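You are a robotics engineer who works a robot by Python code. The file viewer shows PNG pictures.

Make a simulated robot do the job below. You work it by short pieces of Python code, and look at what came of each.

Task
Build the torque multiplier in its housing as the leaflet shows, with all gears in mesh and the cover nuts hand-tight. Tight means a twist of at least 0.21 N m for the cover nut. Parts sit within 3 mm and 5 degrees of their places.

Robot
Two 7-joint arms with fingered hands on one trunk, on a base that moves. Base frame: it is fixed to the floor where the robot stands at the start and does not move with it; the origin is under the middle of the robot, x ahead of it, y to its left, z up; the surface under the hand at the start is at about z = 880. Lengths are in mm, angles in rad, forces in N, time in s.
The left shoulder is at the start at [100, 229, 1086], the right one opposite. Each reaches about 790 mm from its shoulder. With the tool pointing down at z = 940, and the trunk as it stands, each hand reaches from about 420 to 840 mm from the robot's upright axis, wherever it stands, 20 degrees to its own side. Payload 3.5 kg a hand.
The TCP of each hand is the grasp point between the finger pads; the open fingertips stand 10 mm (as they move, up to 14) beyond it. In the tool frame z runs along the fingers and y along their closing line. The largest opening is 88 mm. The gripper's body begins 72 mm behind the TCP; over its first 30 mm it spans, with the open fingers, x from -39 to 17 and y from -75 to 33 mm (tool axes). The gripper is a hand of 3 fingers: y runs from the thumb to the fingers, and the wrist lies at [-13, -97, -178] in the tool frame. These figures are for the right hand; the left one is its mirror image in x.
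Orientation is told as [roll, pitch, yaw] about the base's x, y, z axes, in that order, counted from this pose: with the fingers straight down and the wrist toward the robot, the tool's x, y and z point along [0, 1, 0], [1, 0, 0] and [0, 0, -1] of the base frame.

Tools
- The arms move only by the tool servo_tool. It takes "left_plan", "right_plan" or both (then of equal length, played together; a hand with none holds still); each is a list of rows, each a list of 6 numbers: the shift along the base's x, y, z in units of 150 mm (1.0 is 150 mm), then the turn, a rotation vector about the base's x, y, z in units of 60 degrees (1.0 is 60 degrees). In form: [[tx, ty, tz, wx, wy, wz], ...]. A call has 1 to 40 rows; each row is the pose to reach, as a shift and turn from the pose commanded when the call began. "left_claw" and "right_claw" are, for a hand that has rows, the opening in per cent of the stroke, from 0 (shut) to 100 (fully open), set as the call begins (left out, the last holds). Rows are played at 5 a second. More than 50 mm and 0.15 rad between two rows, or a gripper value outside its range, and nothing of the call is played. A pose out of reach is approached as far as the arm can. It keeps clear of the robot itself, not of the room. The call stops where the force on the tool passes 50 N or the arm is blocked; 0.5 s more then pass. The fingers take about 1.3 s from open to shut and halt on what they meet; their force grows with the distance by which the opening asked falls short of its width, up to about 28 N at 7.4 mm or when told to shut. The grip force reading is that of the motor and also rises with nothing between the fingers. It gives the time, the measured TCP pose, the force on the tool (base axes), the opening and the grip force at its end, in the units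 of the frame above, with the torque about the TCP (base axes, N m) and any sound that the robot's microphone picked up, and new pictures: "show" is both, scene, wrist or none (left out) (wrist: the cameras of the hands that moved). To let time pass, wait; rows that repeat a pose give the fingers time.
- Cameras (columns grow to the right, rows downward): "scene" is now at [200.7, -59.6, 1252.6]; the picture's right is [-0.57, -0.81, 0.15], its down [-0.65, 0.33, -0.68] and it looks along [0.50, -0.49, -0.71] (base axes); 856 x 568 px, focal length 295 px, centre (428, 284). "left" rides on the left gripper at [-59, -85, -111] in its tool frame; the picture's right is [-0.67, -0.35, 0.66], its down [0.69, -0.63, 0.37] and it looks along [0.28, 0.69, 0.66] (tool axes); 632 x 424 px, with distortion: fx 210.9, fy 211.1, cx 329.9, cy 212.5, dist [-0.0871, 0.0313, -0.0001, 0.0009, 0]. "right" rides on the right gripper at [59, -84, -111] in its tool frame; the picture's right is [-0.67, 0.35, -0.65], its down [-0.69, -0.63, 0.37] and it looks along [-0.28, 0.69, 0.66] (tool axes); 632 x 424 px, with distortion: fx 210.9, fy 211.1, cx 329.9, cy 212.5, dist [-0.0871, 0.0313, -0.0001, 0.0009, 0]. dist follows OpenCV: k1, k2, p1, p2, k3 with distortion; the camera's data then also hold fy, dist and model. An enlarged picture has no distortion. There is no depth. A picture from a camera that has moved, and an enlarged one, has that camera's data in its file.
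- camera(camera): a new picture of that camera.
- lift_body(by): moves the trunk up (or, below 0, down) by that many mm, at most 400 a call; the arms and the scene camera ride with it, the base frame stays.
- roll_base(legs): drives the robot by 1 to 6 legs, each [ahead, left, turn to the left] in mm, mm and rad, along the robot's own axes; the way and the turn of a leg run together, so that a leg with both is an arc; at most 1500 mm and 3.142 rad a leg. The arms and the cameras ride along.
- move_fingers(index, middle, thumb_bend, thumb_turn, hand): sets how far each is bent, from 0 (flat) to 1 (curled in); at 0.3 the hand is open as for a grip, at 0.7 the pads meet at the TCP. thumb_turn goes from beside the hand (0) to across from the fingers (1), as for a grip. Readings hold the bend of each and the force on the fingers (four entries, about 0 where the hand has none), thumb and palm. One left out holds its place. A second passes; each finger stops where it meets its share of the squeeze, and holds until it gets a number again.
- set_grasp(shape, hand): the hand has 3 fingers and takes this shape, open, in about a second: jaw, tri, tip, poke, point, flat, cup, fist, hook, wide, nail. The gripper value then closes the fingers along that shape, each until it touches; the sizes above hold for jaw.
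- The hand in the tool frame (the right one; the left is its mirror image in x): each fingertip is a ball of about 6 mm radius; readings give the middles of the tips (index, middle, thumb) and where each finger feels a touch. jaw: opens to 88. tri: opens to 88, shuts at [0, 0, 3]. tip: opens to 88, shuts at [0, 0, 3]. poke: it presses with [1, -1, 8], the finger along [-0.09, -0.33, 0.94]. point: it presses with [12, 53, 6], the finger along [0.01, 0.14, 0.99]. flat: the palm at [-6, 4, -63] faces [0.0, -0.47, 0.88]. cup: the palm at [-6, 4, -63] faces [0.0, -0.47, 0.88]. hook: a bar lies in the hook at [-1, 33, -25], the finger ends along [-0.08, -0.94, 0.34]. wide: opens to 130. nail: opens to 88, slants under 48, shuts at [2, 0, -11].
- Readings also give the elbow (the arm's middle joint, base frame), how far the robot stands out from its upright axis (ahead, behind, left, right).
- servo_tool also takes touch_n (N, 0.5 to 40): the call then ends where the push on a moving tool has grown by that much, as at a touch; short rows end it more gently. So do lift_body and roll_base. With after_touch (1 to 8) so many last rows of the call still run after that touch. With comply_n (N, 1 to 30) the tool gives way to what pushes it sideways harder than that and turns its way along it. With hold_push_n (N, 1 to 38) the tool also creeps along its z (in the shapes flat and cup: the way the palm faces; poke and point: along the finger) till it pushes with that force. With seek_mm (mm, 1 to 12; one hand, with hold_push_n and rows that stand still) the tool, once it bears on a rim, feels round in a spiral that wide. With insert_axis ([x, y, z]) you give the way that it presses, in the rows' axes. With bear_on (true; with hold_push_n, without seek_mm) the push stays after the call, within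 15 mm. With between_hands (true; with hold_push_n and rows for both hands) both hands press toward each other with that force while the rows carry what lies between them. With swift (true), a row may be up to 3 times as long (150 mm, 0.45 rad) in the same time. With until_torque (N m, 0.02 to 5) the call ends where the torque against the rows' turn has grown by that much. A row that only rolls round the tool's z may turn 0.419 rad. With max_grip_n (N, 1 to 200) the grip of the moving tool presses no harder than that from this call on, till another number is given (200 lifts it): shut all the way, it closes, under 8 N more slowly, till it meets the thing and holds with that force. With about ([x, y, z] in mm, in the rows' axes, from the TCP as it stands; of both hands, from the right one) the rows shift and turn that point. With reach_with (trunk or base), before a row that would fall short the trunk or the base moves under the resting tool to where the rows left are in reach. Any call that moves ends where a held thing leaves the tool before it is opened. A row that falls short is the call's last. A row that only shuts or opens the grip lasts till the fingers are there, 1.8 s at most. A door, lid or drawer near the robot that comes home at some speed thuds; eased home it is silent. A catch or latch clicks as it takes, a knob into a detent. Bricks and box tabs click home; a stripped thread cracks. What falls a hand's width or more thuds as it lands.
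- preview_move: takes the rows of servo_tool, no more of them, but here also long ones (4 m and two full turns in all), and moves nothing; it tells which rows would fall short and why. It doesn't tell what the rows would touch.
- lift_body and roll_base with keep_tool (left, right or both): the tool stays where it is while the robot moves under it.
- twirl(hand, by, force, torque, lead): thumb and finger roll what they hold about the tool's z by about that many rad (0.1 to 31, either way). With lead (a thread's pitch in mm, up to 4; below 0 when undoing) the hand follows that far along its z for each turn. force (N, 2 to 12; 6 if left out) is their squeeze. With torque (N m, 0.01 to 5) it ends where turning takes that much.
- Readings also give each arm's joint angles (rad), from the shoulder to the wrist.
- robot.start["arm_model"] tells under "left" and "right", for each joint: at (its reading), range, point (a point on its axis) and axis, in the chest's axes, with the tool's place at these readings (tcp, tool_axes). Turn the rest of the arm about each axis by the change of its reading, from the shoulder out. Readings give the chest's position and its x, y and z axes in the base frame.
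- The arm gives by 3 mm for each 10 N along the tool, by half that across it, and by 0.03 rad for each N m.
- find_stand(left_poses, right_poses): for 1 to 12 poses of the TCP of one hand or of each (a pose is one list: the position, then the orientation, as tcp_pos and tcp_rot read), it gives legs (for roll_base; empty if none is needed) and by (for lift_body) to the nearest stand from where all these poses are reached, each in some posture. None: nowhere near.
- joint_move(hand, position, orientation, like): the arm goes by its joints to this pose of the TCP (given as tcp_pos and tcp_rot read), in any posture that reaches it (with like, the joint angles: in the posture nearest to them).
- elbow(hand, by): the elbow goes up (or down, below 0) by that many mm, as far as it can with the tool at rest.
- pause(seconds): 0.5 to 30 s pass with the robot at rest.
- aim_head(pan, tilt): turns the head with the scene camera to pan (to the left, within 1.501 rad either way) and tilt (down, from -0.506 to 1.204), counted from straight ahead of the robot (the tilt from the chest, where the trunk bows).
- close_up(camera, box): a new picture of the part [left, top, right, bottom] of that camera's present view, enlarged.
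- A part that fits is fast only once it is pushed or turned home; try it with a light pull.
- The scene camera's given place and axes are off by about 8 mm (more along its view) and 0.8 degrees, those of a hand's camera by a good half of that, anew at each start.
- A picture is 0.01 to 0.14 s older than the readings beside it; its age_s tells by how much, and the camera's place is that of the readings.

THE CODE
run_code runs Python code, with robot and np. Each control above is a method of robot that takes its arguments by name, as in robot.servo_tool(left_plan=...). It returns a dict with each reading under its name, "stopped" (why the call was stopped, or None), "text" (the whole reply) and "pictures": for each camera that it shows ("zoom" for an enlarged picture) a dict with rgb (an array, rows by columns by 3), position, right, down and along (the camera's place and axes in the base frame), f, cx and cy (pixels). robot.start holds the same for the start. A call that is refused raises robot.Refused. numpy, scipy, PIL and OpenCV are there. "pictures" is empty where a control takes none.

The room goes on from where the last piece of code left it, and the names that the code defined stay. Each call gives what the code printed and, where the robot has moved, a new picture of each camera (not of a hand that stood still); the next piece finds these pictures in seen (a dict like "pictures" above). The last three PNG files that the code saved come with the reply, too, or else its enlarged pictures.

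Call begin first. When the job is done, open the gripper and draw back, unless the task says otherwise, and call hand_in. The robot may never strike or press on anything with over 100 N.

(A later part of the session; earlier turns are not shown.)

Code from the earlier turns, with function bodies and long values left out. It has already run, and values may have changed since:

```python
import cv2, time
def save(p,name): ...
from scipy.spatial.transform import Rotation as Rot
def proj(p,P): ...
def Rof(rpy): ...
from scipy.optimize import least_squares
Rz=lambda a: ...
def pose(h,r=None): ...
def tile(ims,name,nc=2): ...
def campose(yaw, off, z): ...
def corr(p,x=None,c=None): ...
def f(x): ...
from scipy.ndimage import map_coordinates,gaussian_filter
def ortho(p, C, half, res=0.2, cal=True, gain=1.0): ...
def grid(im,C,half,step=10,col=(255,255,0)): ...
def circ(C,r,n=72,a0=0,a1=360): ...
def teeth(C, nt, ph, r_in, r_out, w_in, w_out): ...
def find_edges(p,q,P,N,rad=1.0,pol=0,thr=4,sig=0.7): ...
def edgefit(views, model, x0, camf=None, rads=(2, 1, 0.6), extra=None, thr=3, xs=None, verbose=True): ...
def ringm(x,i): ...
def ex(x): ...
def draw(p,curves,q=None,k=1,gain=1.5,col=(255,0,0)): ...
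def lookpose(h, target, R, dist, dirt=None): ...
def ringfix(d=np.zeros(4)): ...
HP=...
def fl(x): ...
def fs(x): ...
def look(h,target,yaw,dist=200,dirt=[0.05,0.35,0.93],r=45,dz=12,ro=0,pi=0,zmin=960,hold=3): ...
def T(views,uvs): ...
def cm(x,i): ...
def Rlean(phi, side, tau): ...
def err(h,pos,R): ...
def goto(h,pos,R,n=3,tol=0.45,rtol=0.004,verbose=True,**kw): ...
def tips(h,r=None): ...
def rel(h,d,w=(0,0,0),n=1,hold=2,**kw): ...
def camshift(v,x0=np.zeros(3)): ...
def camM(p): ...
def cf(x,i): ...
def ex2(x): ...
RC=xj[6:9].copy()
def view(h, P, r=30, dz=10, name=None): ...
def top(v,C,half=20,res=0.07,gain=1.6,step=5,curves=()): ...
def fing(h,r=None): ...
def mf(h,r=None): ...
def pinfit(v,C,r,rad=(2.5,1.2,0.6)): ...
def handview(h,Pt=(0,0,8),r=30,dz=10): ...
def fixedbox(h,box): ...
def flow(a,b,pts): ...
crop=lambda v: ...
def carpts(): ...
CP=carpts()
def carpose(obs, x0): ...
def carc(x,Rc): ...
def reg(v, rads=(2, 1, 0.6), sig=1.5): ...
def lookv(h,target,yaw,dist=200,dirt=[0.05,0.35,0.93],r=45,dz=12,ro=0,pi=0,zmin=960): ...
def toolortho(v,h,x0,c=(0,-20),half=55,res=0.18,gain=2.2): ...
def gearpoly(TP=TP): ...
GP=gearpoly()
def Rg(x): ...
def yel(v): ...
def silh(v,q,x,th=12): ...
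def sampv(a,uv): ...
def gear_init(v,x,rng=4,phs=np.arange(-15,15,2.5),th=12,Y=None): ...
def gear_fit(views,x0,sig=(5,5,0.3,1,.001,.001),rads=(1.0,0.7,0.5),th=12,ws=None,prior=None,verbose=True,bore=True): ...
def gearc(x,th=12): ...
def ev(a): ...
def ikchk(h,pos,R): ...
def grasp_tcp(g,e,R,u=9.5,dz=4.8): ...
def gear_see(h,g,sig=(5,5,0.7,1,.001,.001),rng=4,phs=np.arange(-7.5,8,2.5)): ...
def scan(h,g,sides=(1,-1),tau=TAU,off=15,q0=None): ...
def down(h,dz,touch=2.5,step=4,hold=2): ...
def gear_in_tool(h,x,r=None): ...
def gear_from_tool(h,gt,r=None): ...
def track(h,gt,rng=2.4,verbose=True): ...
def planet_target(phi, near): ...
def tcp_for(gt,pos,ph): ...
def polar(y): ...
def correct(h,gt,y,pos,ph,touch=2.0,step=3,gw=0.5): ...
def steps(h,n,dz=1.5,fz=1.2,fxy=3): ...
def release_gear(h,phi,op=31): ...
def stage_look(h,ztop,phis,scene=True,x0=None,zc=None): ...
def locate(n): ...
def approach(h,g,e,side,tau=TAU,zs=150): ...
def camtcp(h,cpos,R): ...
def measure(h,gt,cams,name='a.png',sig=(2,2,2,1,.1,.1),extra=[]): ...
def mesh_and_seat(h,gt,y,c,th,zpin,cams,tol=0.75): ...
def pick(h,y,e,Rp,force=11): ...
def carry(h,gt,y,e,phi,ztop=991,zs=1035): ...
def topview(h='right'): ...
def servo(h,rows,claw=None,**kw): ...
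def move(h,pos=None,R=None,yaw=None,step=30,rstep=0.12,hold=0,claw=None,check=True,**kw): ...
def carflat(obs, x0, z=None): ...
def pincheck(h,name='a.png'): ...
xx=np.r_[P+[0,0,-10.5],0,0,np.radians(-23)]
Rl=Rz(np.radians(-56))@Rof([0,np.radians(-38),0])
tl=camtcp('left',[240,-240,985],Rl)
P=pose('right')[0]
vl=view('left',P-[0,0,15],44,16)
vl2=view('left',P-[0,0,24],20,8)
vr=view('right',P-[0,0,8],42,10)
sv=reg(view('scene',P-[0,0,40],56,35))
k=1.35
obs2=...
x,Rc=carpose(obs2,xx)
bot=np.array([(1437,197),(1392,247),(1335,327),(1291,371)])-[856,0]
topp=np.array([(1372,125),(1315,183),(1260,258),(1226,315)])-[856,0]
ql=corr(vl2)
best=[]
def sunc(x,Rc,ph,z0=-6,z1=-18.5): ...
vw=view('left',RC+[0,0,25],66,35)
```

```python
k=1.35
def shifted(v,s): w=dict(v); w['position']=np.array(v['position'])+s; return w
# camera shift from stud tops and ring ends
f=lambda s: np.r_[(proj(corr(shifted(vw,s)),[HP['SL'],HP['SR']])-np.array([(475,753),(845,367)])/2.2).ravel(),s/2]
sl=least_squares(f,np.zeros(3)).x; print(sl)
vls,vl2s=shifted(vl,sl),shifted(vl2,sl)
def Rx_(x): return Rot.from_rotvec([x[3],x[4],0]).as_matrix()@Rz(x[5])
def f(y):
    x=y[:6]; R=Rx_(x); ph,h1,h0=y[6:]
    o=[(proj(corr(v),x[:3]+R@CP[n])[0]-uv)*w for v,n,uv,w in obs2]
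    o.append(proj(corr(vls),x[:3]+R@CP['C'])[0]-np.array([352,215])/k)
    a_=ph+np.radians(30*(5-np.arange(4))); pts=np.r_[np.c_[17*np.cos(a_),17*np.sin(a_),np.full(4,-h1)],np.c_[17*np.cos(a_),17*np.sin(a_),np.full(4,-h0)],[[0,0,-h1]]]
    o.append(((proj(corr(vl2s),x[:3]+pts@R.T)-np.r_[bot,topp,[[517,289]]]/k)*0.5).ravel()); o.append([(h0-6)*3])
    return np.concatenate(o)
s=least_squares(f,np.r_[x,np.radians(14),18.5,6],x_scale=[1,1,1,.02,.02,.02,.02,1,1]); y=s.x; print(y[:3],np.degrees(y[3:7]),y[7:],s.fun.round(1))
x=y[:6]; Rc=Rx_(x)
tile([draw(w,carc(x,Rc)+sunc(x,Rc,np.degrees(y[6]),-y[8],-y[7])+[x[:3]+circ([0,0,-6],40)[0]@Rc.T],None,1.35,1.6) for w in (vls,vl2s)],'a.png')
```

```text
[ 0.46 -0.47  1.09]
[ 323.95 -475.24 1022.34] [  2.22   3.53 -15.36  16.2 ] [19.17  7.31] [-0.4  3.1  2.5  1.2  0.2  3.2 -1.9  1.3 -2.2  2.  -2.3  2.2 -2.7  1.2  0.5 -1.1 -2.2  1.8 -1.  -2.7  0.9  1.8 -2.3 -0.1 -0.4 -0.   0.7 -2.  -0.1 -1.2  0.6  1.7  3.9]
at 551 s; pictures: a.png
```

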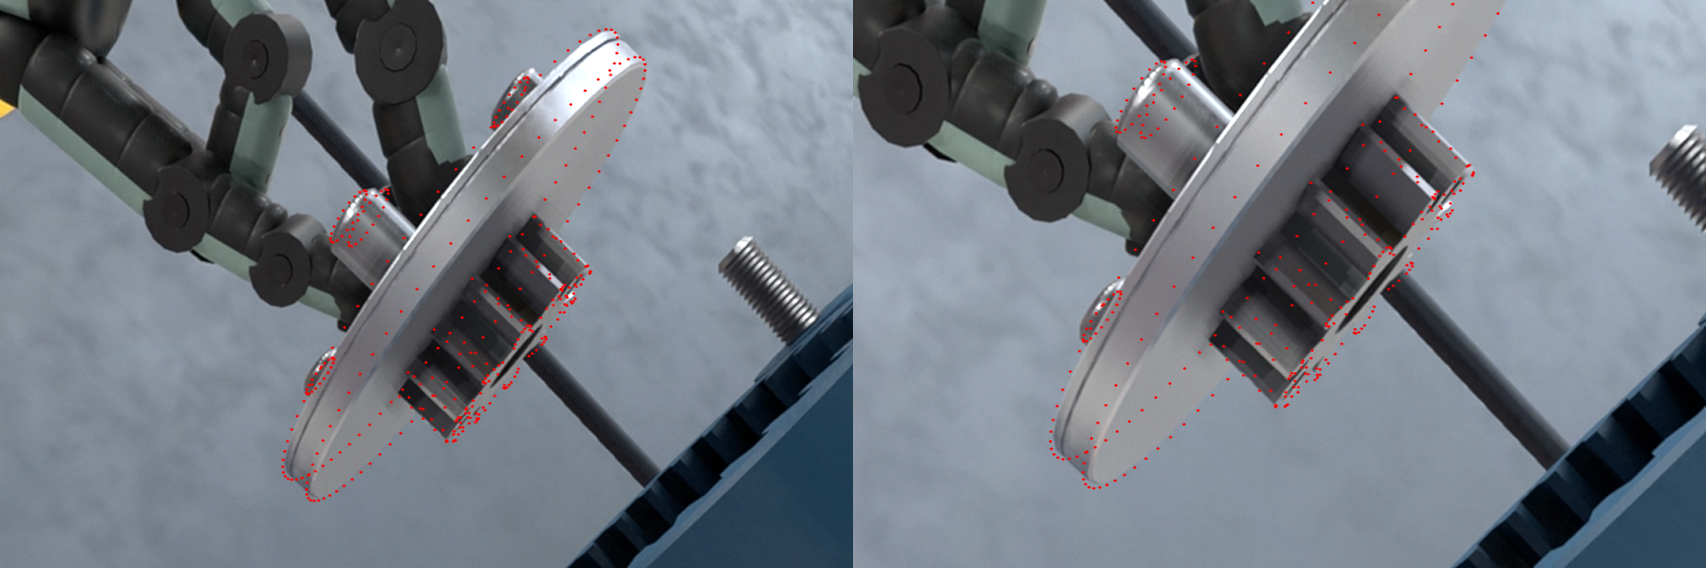

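```python
def car_in_tool(h,x): p,R=pose(h); return R.T@(x[:3]-p),R.T@Rx_(x)
def car_from_tool(h,ct): y=gear_from_tool(h,ct); return np.r_[y[:3],y[4:6],y[3]]
def car_correct(h,x,pos,yaw,gw=0.6,gy=None,touch=1.5,step=3):
    w=Rot.from_matrix(Rz(yaw)@Rx_(x).T).as_rotvec(); w[:2]*=gw; w[2]*=gw if gy is None else gy
    Rw=Rot.from_rotvec(w).as_matrix(); lever=x[:3]-pose(h)[0]; d=np.array(pos)-x[:3]-(Rw@lever-lever); print('correct',d,np.degrees(w))
    n=int(max(1,np.ceil(np.linalg.norm(d)/step),np.ceil(np.linalg.norm(w)/0.03)))
    r=rel(h,d,w,n=n,hold=3,**({'touch_n':touch} if touch else {})); print('  ->',r['stopped'] and r['stopped'][:60],mf(h),r[h+'_gripper_width']); return r
def disc_edges(q,x):
    R=Rx_(x); a=np.radians(np.arange(0,360,4)); N=np.c_[np.cos(a),np.sin(a),0*a]; vd=R.T@(q['position']-x[:3]); vd/=np.linalg.norm(vd)
    near=((vd*np.linalg.norm(q['position']-x[:3])-40*N)*N).sum(1)>0
    P=39.7*N; P[:,2]=np.where(near,-6.2,-0.25); return P,N
def car_fit(vs,x0,rads=(3,1.8,1,.6),sig=(3,3,3,.1,.1),yaws=np.arange(-14,14.1,0.5)):
    x=np.array(x0,float); qs=[corr(v) for v in vs]; xp=x.copy()
    for rad in rads:
        Ms=[]
        for v,q in zip(vs,qs):
            P,N=disc_edges(q,x); R=Rx_(x); e,n2,ok,k=find_edges(v,q,x[:3]+P@R.T,N@R.T,rad,-1,6)
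            ins=np.stack([sampv(v['_g'][...,c],e-2.5*n2) for c in range(3)],1); ok&=(np.ptp(ins,axis=1)<0.22*ins.mean(1))&(ins.mean(1)>45)
            Ms.append((P[ok],e[ok],n2[ok],k[ok]))
        def f(y):
            xx=np.r_[y,x[5]]; R=Rx_(xx); r=np.concatenate([((proj(q,y[:3]+P@R.T)-e)*n2).sum(1)/k/0.2 for q,(P,e,n2,k) in zip(qs,Ms)])
            c_=max(1,rad*1.5); return np.r_[np.sign(r)*np.sqrt(np.log1p((r/c_)**2))*c_,(y-xp[:5])/sig]
        s=least_squares(f,x[:5],x_scale=[1,1,1,.03,.03],max_nfev=20); x[:5]=s.x
    sc=[]
    for dy in yaws:
        R=Rx_(x+[0,0,0,0,0,np.radians(dy)]); t=0
        for v,q in zip(vs,qs):
            g=v['_g'].mean(2)
            for n in 'ABC':
                for r_,dz in ((3.7,0),(5.0,-1.2)):
                    P,N=circ(CP[n]+[0,0,dz],r_,24); t+=np.minimum(np.abs(sampv(g,proj(q,x[:3]+(P+.25*N)@R.T))-sampv(g,proj(q,x[:3]+(P-.25*N)@R.T))),15).mean()
        sc.append(t)
    sc=gaussian_filter(np.array(sc),1); x[5]+=np.radians(yaws[sc.argmax()])
    print('car',x[:3],'tilt',np.degrees(x[3:5]),'yaw %.1f'%np.degrees(x[5]),'n',[len(m[0]) for m in Ms],'res %.2f mm'%(0.2*np.median(np.abs(s.fun[:-5]))),'peak %.2f'%(sc.max()/np.median(sc)))
    return x
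def car_measure(h,ct,cams,name='a.png'):
    x=car_from_tool(h,ct); vs=[reg(view(cn,(RC+x[:3])/2,56,max(6,abs(x[2]-RC[2])/2+6))) for cn in cams]; print('shifts',*[v['shift'] for v in vs])
    x=car_fit(vs,x); ct=car_in_tool(h,x)
    tile([draw(v,[x[:3]+disc_edges(corr(v),x)[0]@Rx_(x).T]+carc(x,Rx_(x))[1:]+ringfix()[:1],None,1 if cn=='scene' else 1.35,1.4) for v,cn in zip(vs,cams)],name); car_measure.vs=vs
    return ct,x
ct=car_in_tool('right',x); print(ct[0])
r=car_correct('right',x,np.r_[RC[:2],1010],np.radians(-8),gw=1.0,gy=0.8)
move('left',pose('left')[0]+[20,30,110],Rof([0,np.radians(-15),np.radians(-56)]),step=15,rstep=0.08)
Rl=Rof([0,0,np.radians(-65)]); tl=camtcp('left',[365,-370,1140],Rl); move('left',tl+[0,0,20],Rl,step=15); move('left',tl,Rl,step=10,hold=2)
x=car_from_tool('right',ct); r=car_correct('right',x,np.r_[RC[:2],988],x[5],gw=0)
CS=['left','right','scene']; ct,x=car_measure('right',ct,CS); fing('right')
```

```text
[-0.21 -3.   13.18]
correct [  0.45   0.37 -12.26] [-1.99 -3.67  5.89]
  -> None [ 0.15 -0.08 -1.92] 5.3
correct [ -1.07   0.29 -23.96] [0. 0. 0.]
  -> None [ 0.2   0.12 -2.01] 5.7
shifts [-0.72 -0.22  0.89] [ 1.02 -2.15  0.55] [ 0.22 -0.43 -0.29]
car [ 324.21 -475.83  987.72] tilt [-0.01 -1.3 ] yaw -11.9 n [27, 47, 56] res 0.07 mm peak 1.84
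 w 5.7 tips [[1.0, 8.3, 3.7], [-7.0, -2.1, -49.5], [-0.7, -10.9, 1.4]] ff [7.4, 0.0, 0.0, 0.1, 7.0, 0.1]
at 561 s; pictures: scene, right, left, a.png
```

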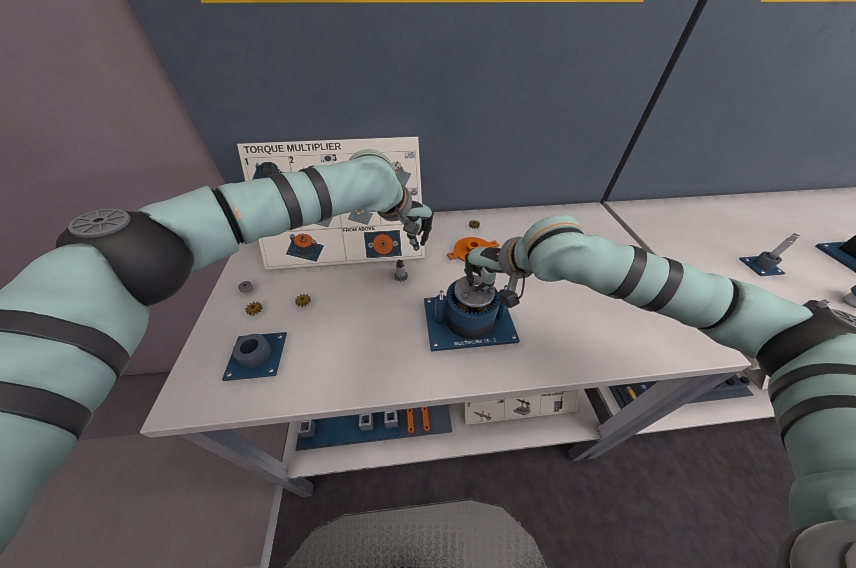

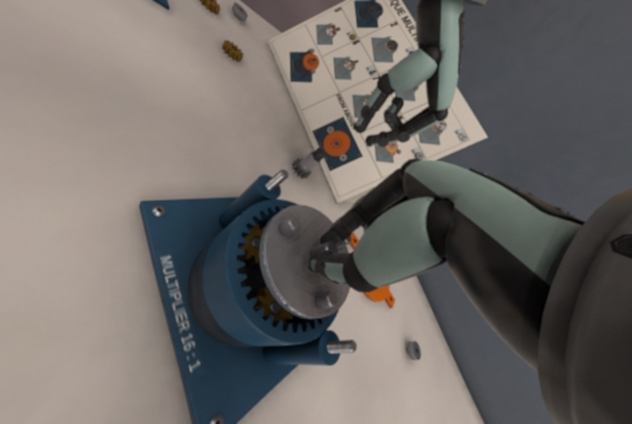

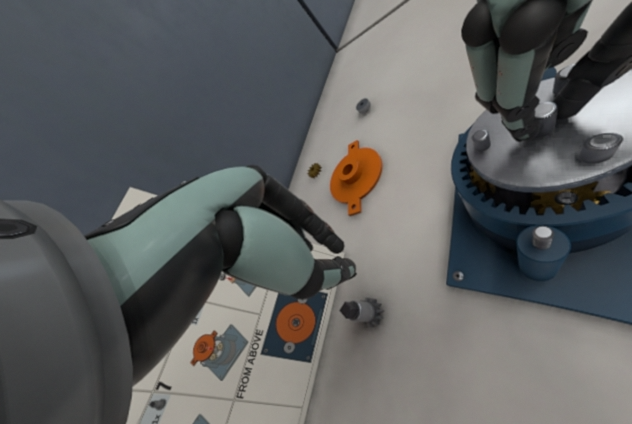

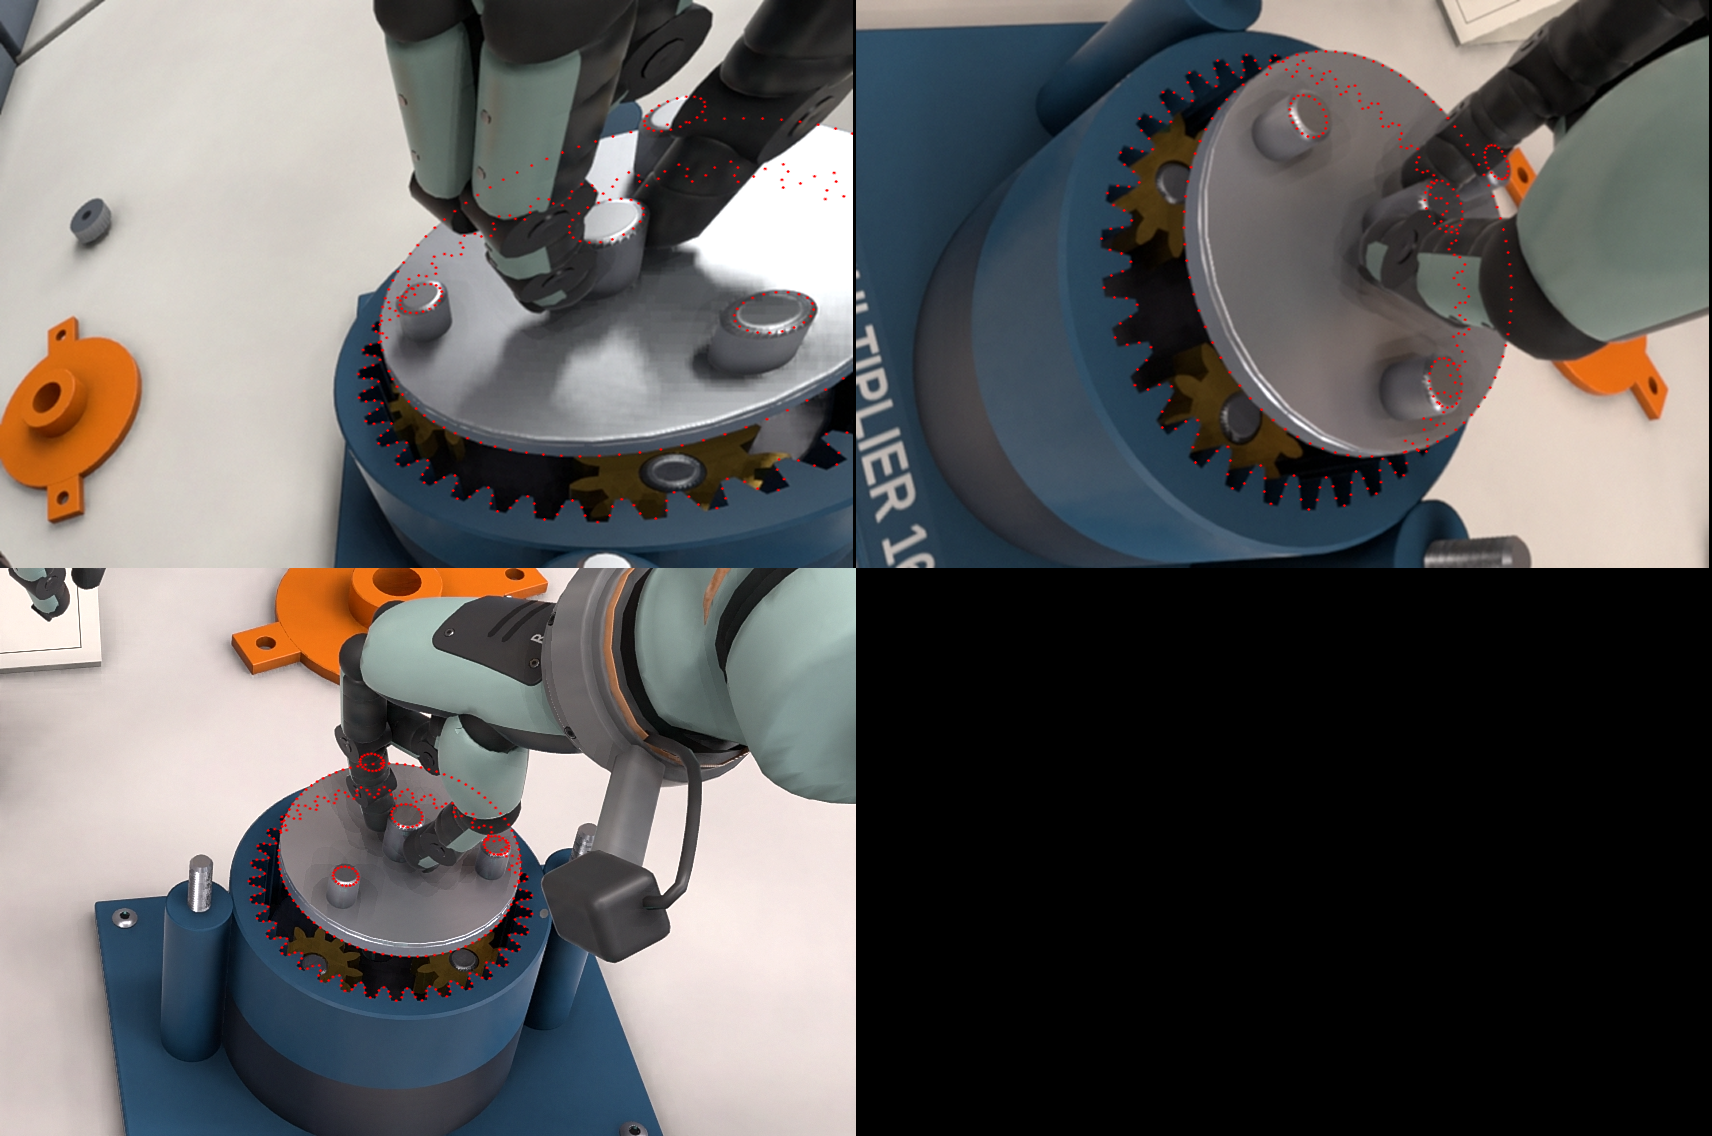

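```python
import inspect
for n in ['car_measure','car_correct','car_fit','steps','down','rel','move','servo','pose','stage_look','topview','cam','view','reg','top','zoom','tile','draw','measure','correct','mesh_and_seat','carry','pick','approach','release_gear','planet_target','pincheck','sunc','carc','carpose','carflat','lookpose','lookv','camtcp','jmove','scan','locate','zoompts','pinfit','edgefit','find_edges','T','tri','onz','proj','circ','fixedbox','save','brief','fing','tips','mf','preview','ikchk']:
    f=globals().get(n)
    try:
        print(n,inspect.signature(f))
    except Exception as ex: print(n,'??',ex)
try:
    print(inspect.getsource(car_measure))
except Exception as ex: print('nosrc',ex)
print(x,ct)
print(pose('right'),pose('left'))
```

```text
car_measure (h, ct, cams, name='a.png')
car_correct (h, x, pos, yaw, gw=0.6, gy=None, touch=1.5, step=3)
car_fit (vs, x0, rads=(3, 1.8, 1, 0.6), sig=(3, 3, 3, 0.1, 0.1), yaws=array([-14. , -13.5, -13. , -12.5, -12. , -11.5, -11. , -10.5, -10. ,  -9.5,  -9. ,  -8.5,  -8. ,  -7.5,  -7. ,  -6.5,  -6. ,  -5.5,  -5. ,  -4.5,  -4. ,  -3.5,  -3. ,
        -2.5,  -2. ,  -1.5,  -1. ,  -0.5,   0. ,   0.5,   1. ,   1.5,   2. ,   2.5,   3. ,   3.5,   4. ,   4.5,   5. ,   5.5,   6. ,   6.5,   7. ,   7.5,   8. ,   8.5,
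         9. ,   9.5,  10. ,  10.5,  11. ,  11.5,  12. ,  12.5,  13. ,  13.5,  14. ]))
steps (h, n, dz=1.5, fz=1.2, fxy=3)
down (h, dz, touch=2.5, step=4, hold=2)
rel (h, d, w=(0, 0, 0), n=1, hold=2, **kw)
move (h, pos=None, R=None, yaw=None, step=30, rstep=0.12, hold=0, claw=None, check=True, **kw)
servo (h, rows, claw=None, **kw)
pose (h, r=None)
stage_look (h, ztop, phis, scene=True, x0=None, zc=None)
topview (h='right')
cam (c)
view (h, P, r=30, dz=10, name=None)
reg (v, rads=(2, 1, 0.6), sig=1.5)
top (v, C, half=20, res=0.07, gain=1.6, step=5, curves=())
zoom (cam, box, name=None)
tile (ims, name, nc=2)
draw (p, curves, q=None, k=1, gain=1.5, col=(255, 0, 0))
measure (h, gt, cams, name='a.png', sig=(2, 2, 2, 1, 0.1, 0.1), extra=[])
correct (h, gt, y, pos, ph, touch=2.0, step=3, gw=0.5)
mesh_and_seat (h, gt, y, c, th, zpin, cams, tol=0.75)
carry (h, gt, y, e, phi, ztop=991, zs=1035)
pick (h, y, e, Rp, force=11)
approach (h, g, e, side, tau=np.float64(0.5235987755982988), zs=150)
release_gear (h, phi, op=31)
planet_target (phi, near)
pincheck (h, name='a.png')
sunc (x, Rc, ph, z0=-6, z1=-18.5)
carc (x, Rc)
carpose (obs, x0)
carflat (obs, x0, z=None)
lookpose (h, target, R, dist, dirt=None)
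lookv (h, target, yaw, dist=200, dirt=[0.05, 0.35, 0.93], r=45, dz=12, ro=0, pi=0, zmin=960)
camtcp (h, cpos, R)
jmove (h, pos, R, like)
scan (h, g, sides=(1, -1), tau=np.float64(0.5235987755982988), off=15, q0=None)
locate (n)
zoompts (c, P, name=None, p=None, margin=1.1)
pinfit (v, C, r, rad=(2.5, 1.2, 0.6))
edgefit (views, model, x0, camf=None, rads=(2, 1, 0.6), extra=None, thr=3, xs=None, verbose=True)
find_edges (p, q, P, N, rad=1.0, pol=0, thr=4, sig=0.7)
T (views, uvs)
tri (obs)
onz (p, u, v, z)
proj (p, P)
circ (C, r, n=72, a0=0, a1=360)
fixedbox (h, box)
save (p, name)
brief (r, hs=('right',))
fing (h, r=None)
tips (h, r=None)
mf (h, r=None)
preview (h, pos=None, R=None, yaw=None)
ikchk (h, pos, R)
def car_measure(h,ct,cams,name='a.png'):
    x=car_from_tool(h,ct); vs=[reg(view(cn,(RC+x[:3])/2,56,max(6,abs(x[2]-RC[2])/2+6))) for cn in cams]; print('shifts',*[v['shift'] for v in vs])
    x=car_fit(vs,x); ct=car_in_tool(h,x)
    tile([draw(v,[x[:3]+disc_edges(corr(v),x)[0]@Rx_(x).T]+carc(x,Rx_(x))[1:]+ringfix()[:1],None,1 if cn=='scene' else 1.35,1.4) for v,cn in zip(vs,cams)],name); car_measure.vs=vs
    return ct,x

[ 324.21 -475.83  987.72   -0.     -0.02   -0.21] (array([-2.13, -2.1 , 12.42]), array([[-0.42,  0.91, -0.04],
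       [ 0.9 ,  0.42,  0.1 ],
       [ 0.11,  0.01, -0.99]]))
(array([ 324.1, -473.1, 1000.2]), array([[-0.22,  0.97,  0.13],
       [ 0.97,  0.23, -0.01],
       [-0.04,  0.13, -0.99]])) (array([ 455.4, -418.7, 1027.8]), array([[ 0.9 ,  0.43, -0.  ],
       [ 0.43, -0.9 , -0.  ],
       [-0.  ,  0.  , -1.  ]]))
at 561 s; pictures: none, as the robot has not moved
```

```python
CC=np.array([325.1,-475.2])
r=car_correct('right',x,[CC[0],CC[1],975.0],np.radians(-8),gy=0.8)
ct,x=car_measure('right',ct,CS); fing('right')
```

```text
correct [  0.91   0.63 -12.72] [-0.02  0.78  3.15]
  -> None [ 0.26  0.17 -2.22] 5.7
shifts [-0.65 -0.23  0.9 ] [ 0.16 -1.33  0.75] [ 0.09 -0.4  -0.22]
car [ 326.44 -476.82  975.63] tilt [2.41 2.02] yaw -12.7 n [19, 64, 69] res 0.15 mm peak 1.53
 w 5.7 tips [[1.0, 8.3, 3.7], [-7.0, -2.1, -49.5], [-0.7, -10.9, 1.4]] ff [7.2, 0.0, 0.1, 0.0, 7.1, 0.0]
at 563 s; pictures: scene, right, a.png
```

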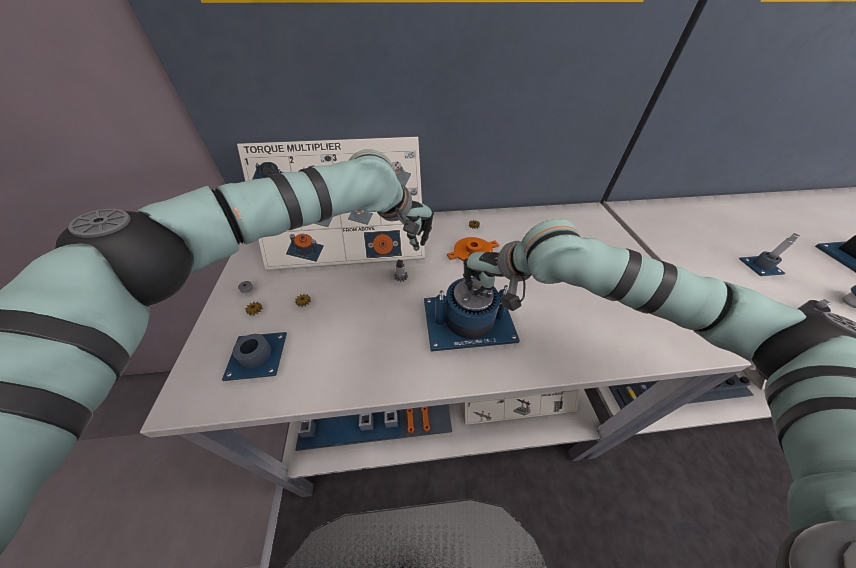

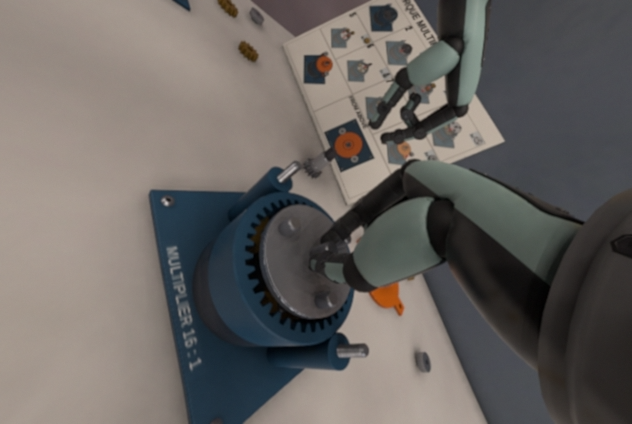

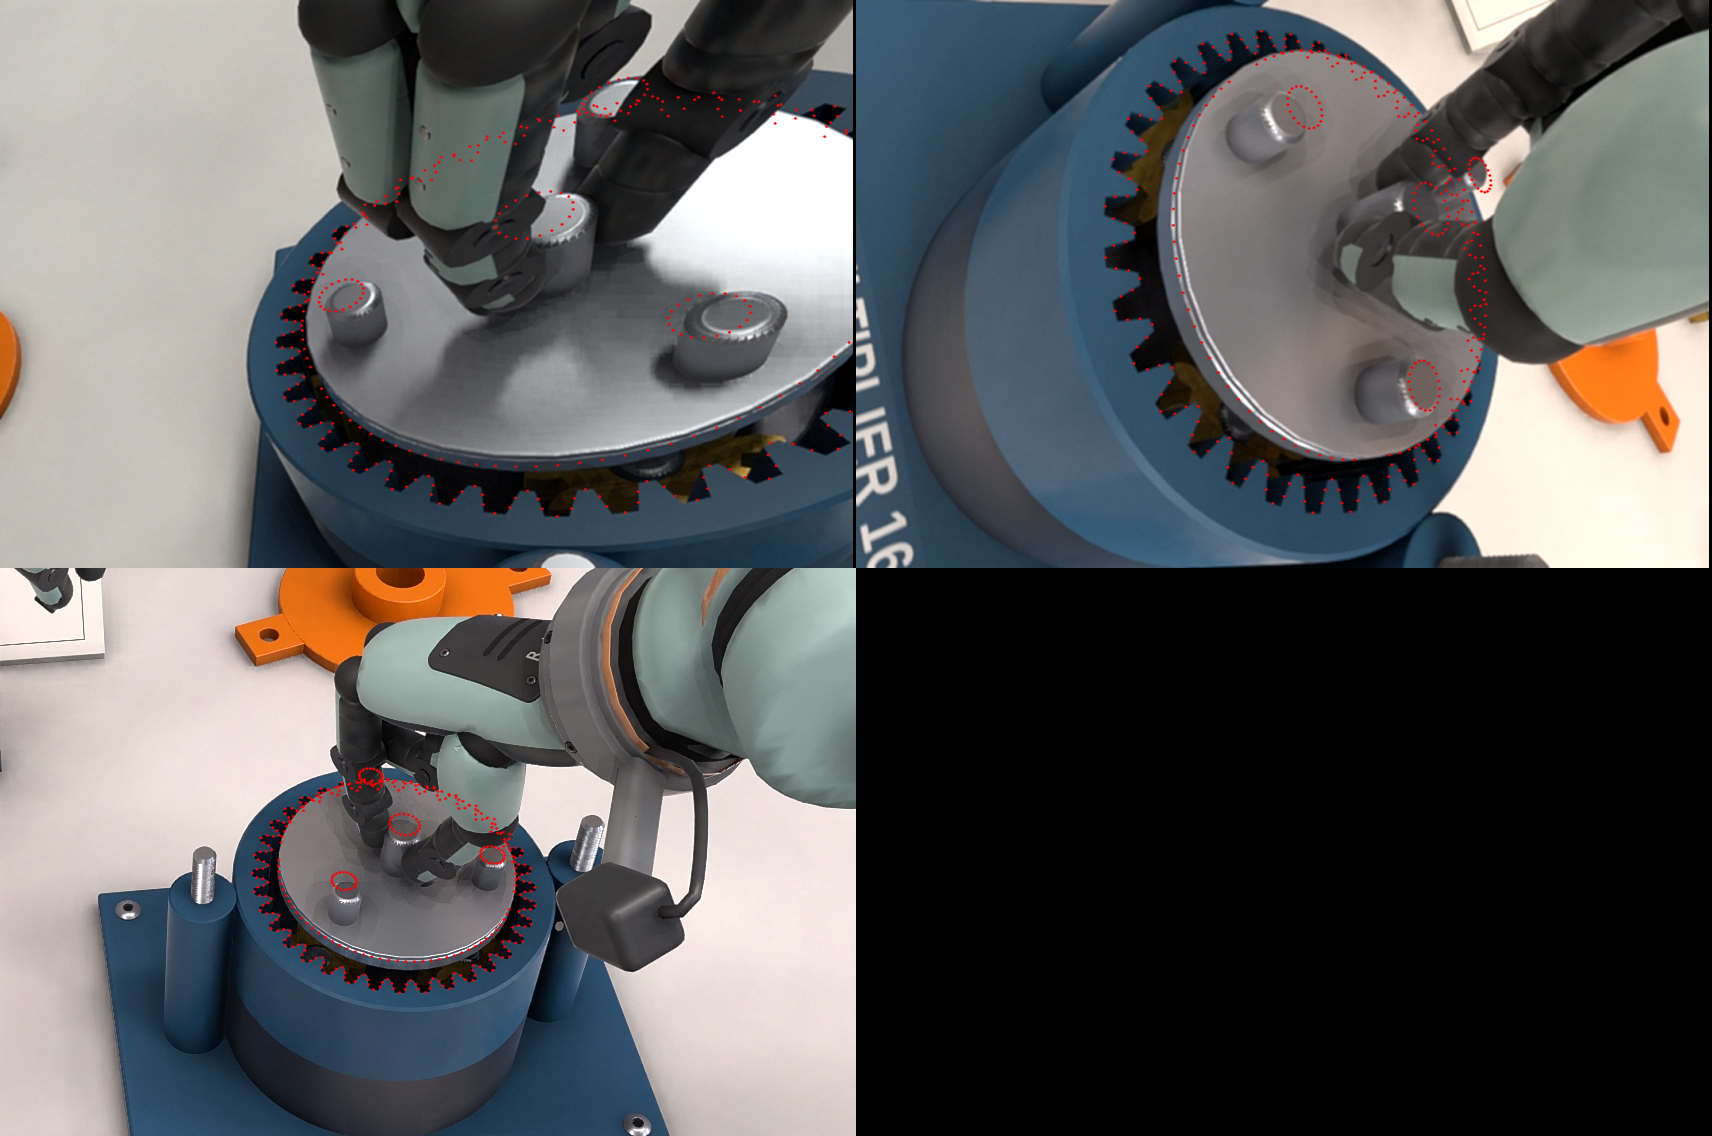

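```python
vs=car_measure.vs
ims=[]
for v in vs:
    q=corr(v)
    for n in 'OABC':
        u=proj(q,x[:3]+Rx_(x)@CP[n]); u=np.ravel(u)
        a,b=int(u[0])-40,int(u[1])-40
        im=np.pad(v['rgb'],((60,60),(60,60),(0,0)))[b+60:b+140,a+60:a+140]
        im=cv2.resize(np.clip(im*1.4,0,255).astype(np.uint8),None,fx=5,fy=5,interpolation=cv2.INTER_CUBIC)
        cv2.putText(im,'%s %s %d,%d'%(v['cam'],n,a,b),(3,20),0,0.6,(255,0,0),2)
        ims.append(im)
tile(ims,'a.png',4)
```

```text
at 563 s; pictures: a.png
```

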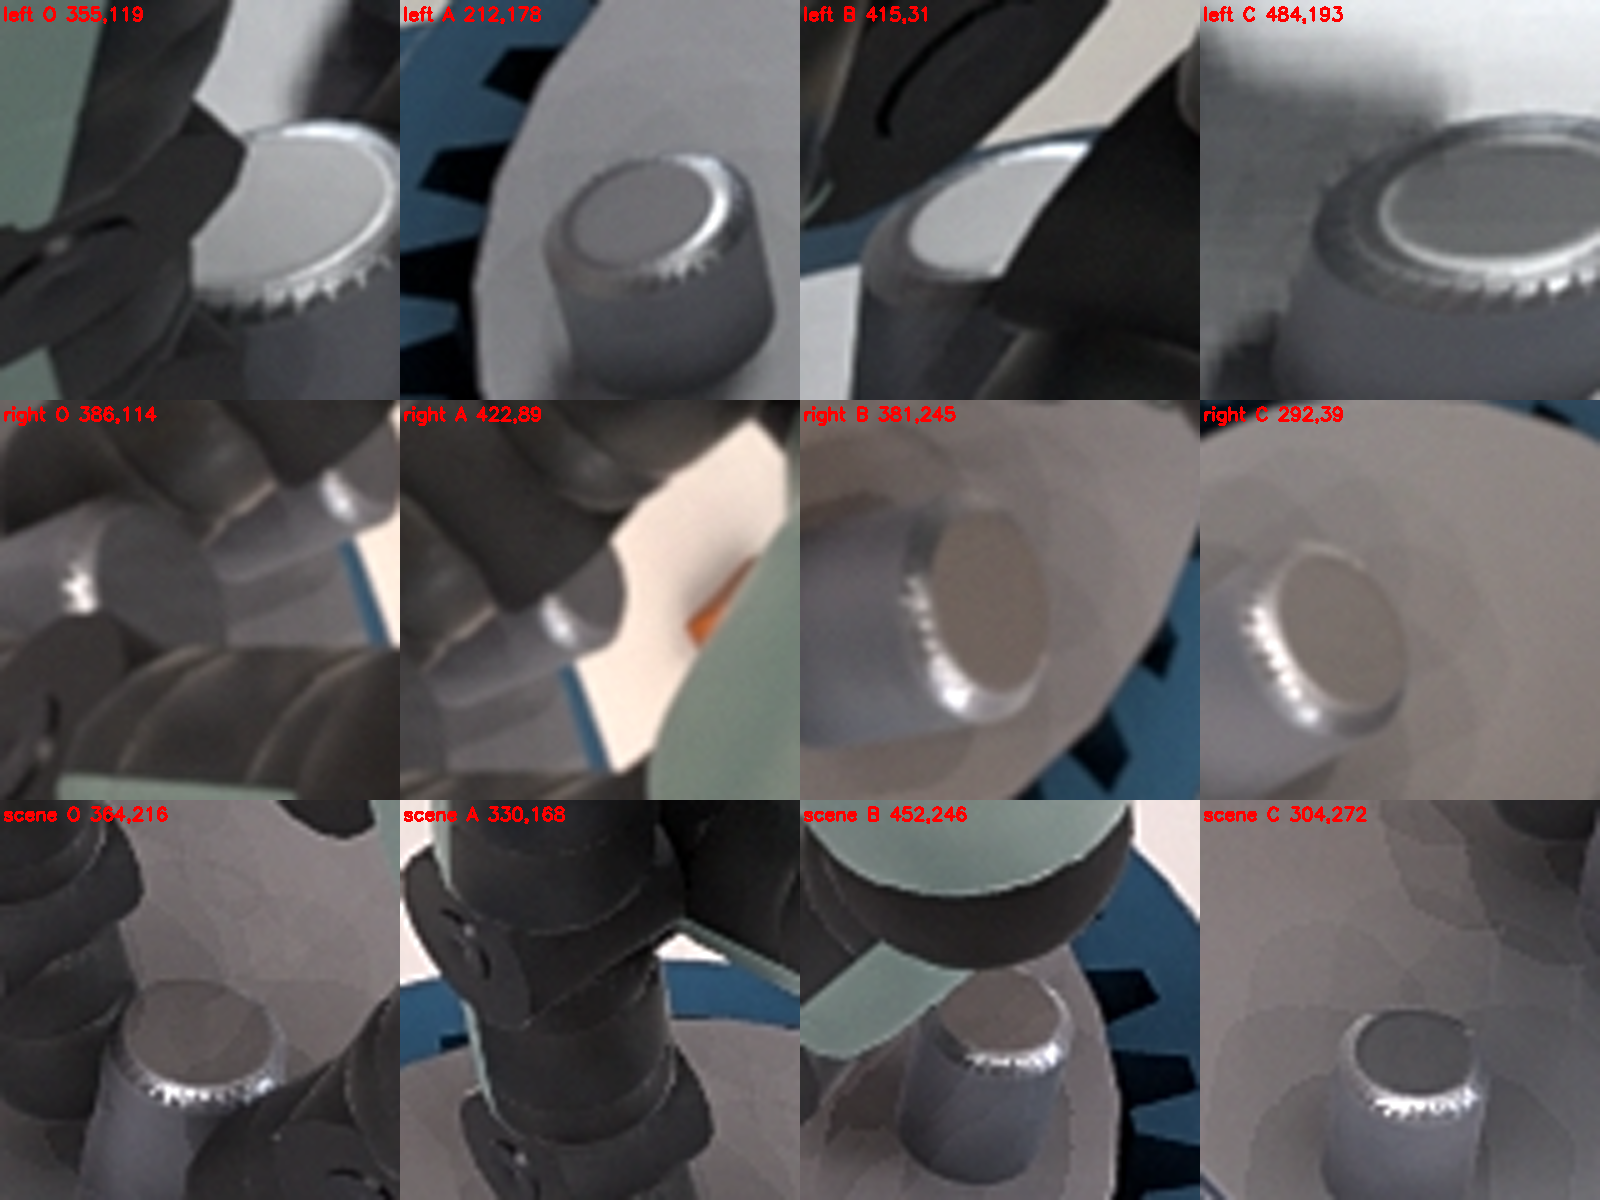

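```python
vl,vr,vsn=vs
obs=[(vl,'O',(409.4,161.4),.4),(vl,'A',(260.4,220.8),1),(vl,'B',(460,73.4),.5),(vl,'C',(548,233),.5),(vr,'B',(418.6,285),1),(vr,'C',(320,84.6),1),(vr,'O',(418,152),.4),(vsn,'O',(403.8,262.4),1),(vsn,'B',(492,288),1),(vsn,'C',(346.8,322.6),1)]
x,_=carpose(obs,x)
def pin_refine(vs,x,rads=(0.9,0.6,0.4),r0=3.55,r1=4.7):
    xp=x.copy()
    def model(y,i):
        R=Rx_(y); out=[]
        for n in 'OABC':
            P,N=circ(CP[n],r1 if n=='O' else r0,24); out.append((y[:3]+P@R.T,N@R.T,0))
        return out
    y=edgefit(vs,model,x,rads=rads,thr=3,xs=[1,1,1,.03,.03,.03],extra=lambda y:(y-xp)/[1,1,1,.05,.05,.1])
    print('pins',y[:3],'tilt',np.degrees(y[3:5]),'yaw %.1f'%np.degrees(y[5])); return y
def cardraw(vs,x,name='a.png'):
    R=Rx_(x)
    tile([draw(v,[x[:3]+circ([0,0,0],40)[0]@R.T]+[x[:3]+circ(CP[n],3.55 if n!='O' else 4.7,16)[0]@R.T for n in CP]+ringfix()[:1],None,1 if v['cam']=='scene' else 1.35,1.4) for v in vs],name)
x2=pin_refine(vs,x); cardraw(vs,x)
ct=car_in_tool('right',x); print(ct[0])
```

```text
pos [ 325.36 -475.79  975.47] tilt [ 0.7  -0.35] yaw -9.7 res [-0.5 -0.7  0.3  0.2 -1.  -0.5 -0.1  0.1  0.2  0.6 -0.4 -0.9  0.6  0.5 -0.1 -0.5  0.2  0.7 -0.4  0.5]
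n 206 med|res|px 0.57
pins [ 325.45 -475.92  975.39] tilt [ 0.66 -0.73] yaw -9.8
[-1.   -2.72 11.34]
at 563 s; pictures: a.png
```

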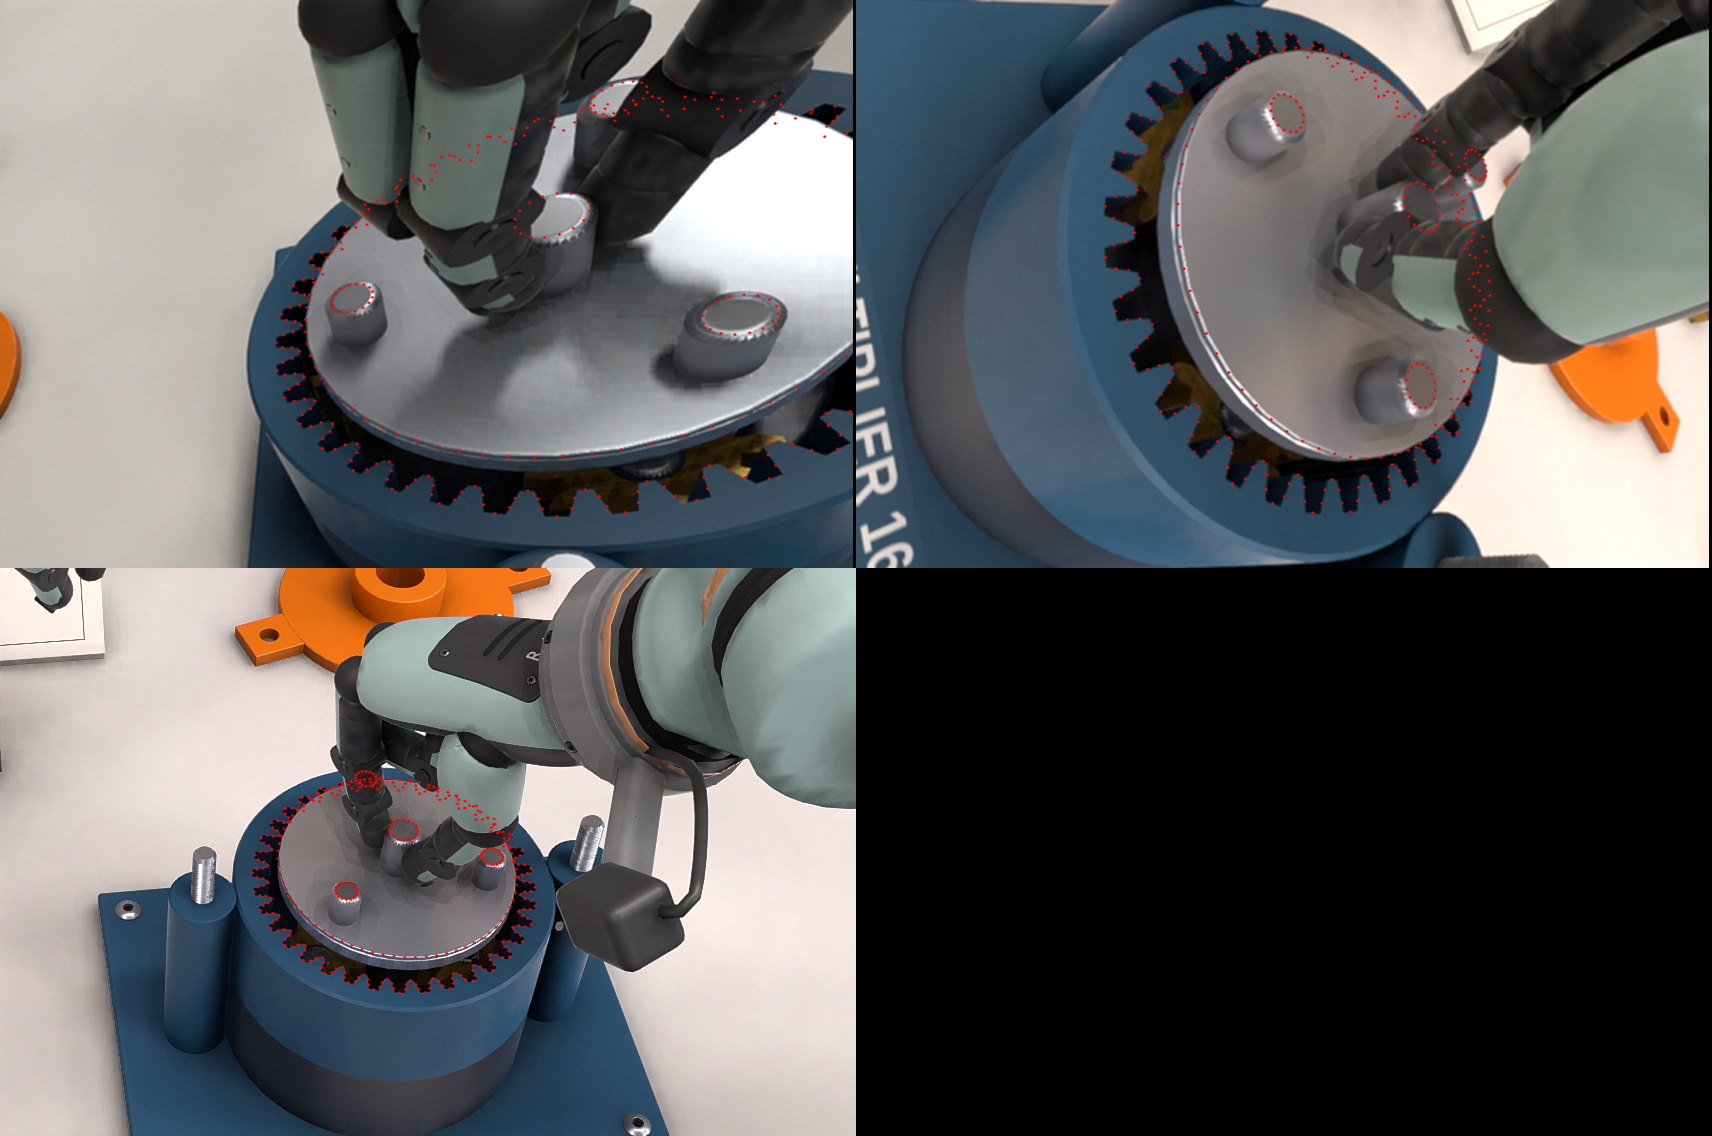

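```python
from scipy.optimize import minimize
def make_tmpl(vs,x,use):
    R=Rx_(x); Tm={}
    for v in vs:
        q=corr(v); g=gaussian_filter(v['rgb'].astype(float).mean(2),0.8); out=[]
        for n in use[v['cam']]:
            r0=6 if n=='O' else 5
            P=np.array([(a,b,0) for a in np.arange(-r0,r0+.1,.4) for b in np.arange(-r0,r0+.1,.4) if a*a+b*b<r0*r0],float); P[:,2]=-np.clip(np.hypot(P[:,0],P[:,1])-(r0-1.4),0,None)
            vd=R.T@(q['position']-x[:3]-R@CP[n]); a0=np.arctan2(vd[1],vd[0])
            S=np.array([(r0*np.cos(a0+a),r0*np.sin(a0+a),-z) for a in np.radians(np.arange(-100,101,8)) for z in np.arange(1.5,5,.5)])
            P=np.r_[P,S]+CP[n]; t=sampv(g,proj(q,x[:3]+P@R.T)); out.append((P,(t-t.mean())/t.std()))
        Tm[v['cam']]=out
    return Tm
def tm_fit(vs,x0,Tm,sig=(2,2,2,.06,.06,.15)):
    x=np.array(x0,float); sig=np.array(sig)
    for bl in (4,2,0.8):
        gs=[gaussian_filter(v['rgb'].astype(float).mean(2),bl) for v in vs]; qs=[corr(v) for v in vs]
        def nc(y):
            R=Rx_(y); o=[]
            for v,g,q in zip(vs,gs,qs):
                for P,t in Tm[v['cam']]:
                    s=sampv(g,proj(q,y[:3]+P@R.T)); o.append(((s-s.mean())*t).mean()/max(s.std(),1e-6))
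            return np.array(o)
        s=minimize(lambda u:-nc(x+u*sig).sum()+0.02*(((x+u*sig-x0)/sig)**2).sum(),np.zeros(6),method='Powell',options=dict(xtol=.01,ftol=1e-4,maxfev=1200)); x=x+s.x*sig
    print('tm',x[:3],'tilt',np.degrees(x[3:5]),'yaw %.1f'%np.degrees(x[5]),'ncc',nc(x)); return x
USE={'left':'OAC','right':'BC','scene':'OBC'}
Tm=make_tmpl(vs,x,USE)
def car_measure2(h,ct,cams=CS):
    x=car_from_tool(h,ct); vs=[reg(view(cn,(RC+x[:3])/2+[0,0,4],56,10)) for cn in cams]; print('shifts',*[v['shift'] for v in vs])
    x=tm_fit(vs,x,Tm); cardraw(vs,x); car_measure2.vs=vs; return car_in_tool(h,x),x
r=car_correct('right',x,[CC[0],CC[1],972.3],np.radians(-8),gy=1.0,gw=0.5)
ct,x=car_measure2('right',ct)
```

```text
correct [-0.28  0.69 -3.18] [-0.35  0.17  1.7 ]
  -> None [ 0.09 -0.06 -2.  ] 5.7
shifts [-0.7  -0.31  0.92] [-0.1  -0.92  0.67] [ 0.21 -0.43 -0.35]
tm [ 325.32 -475.58  972.78] tilt [ 0.58 -0.06] yaw -8.4 ncc [0.96 0.99 0.99 0.99 0.99 0.99 0.96 0.99]
at 564 s; pictures: scene, a.png
```

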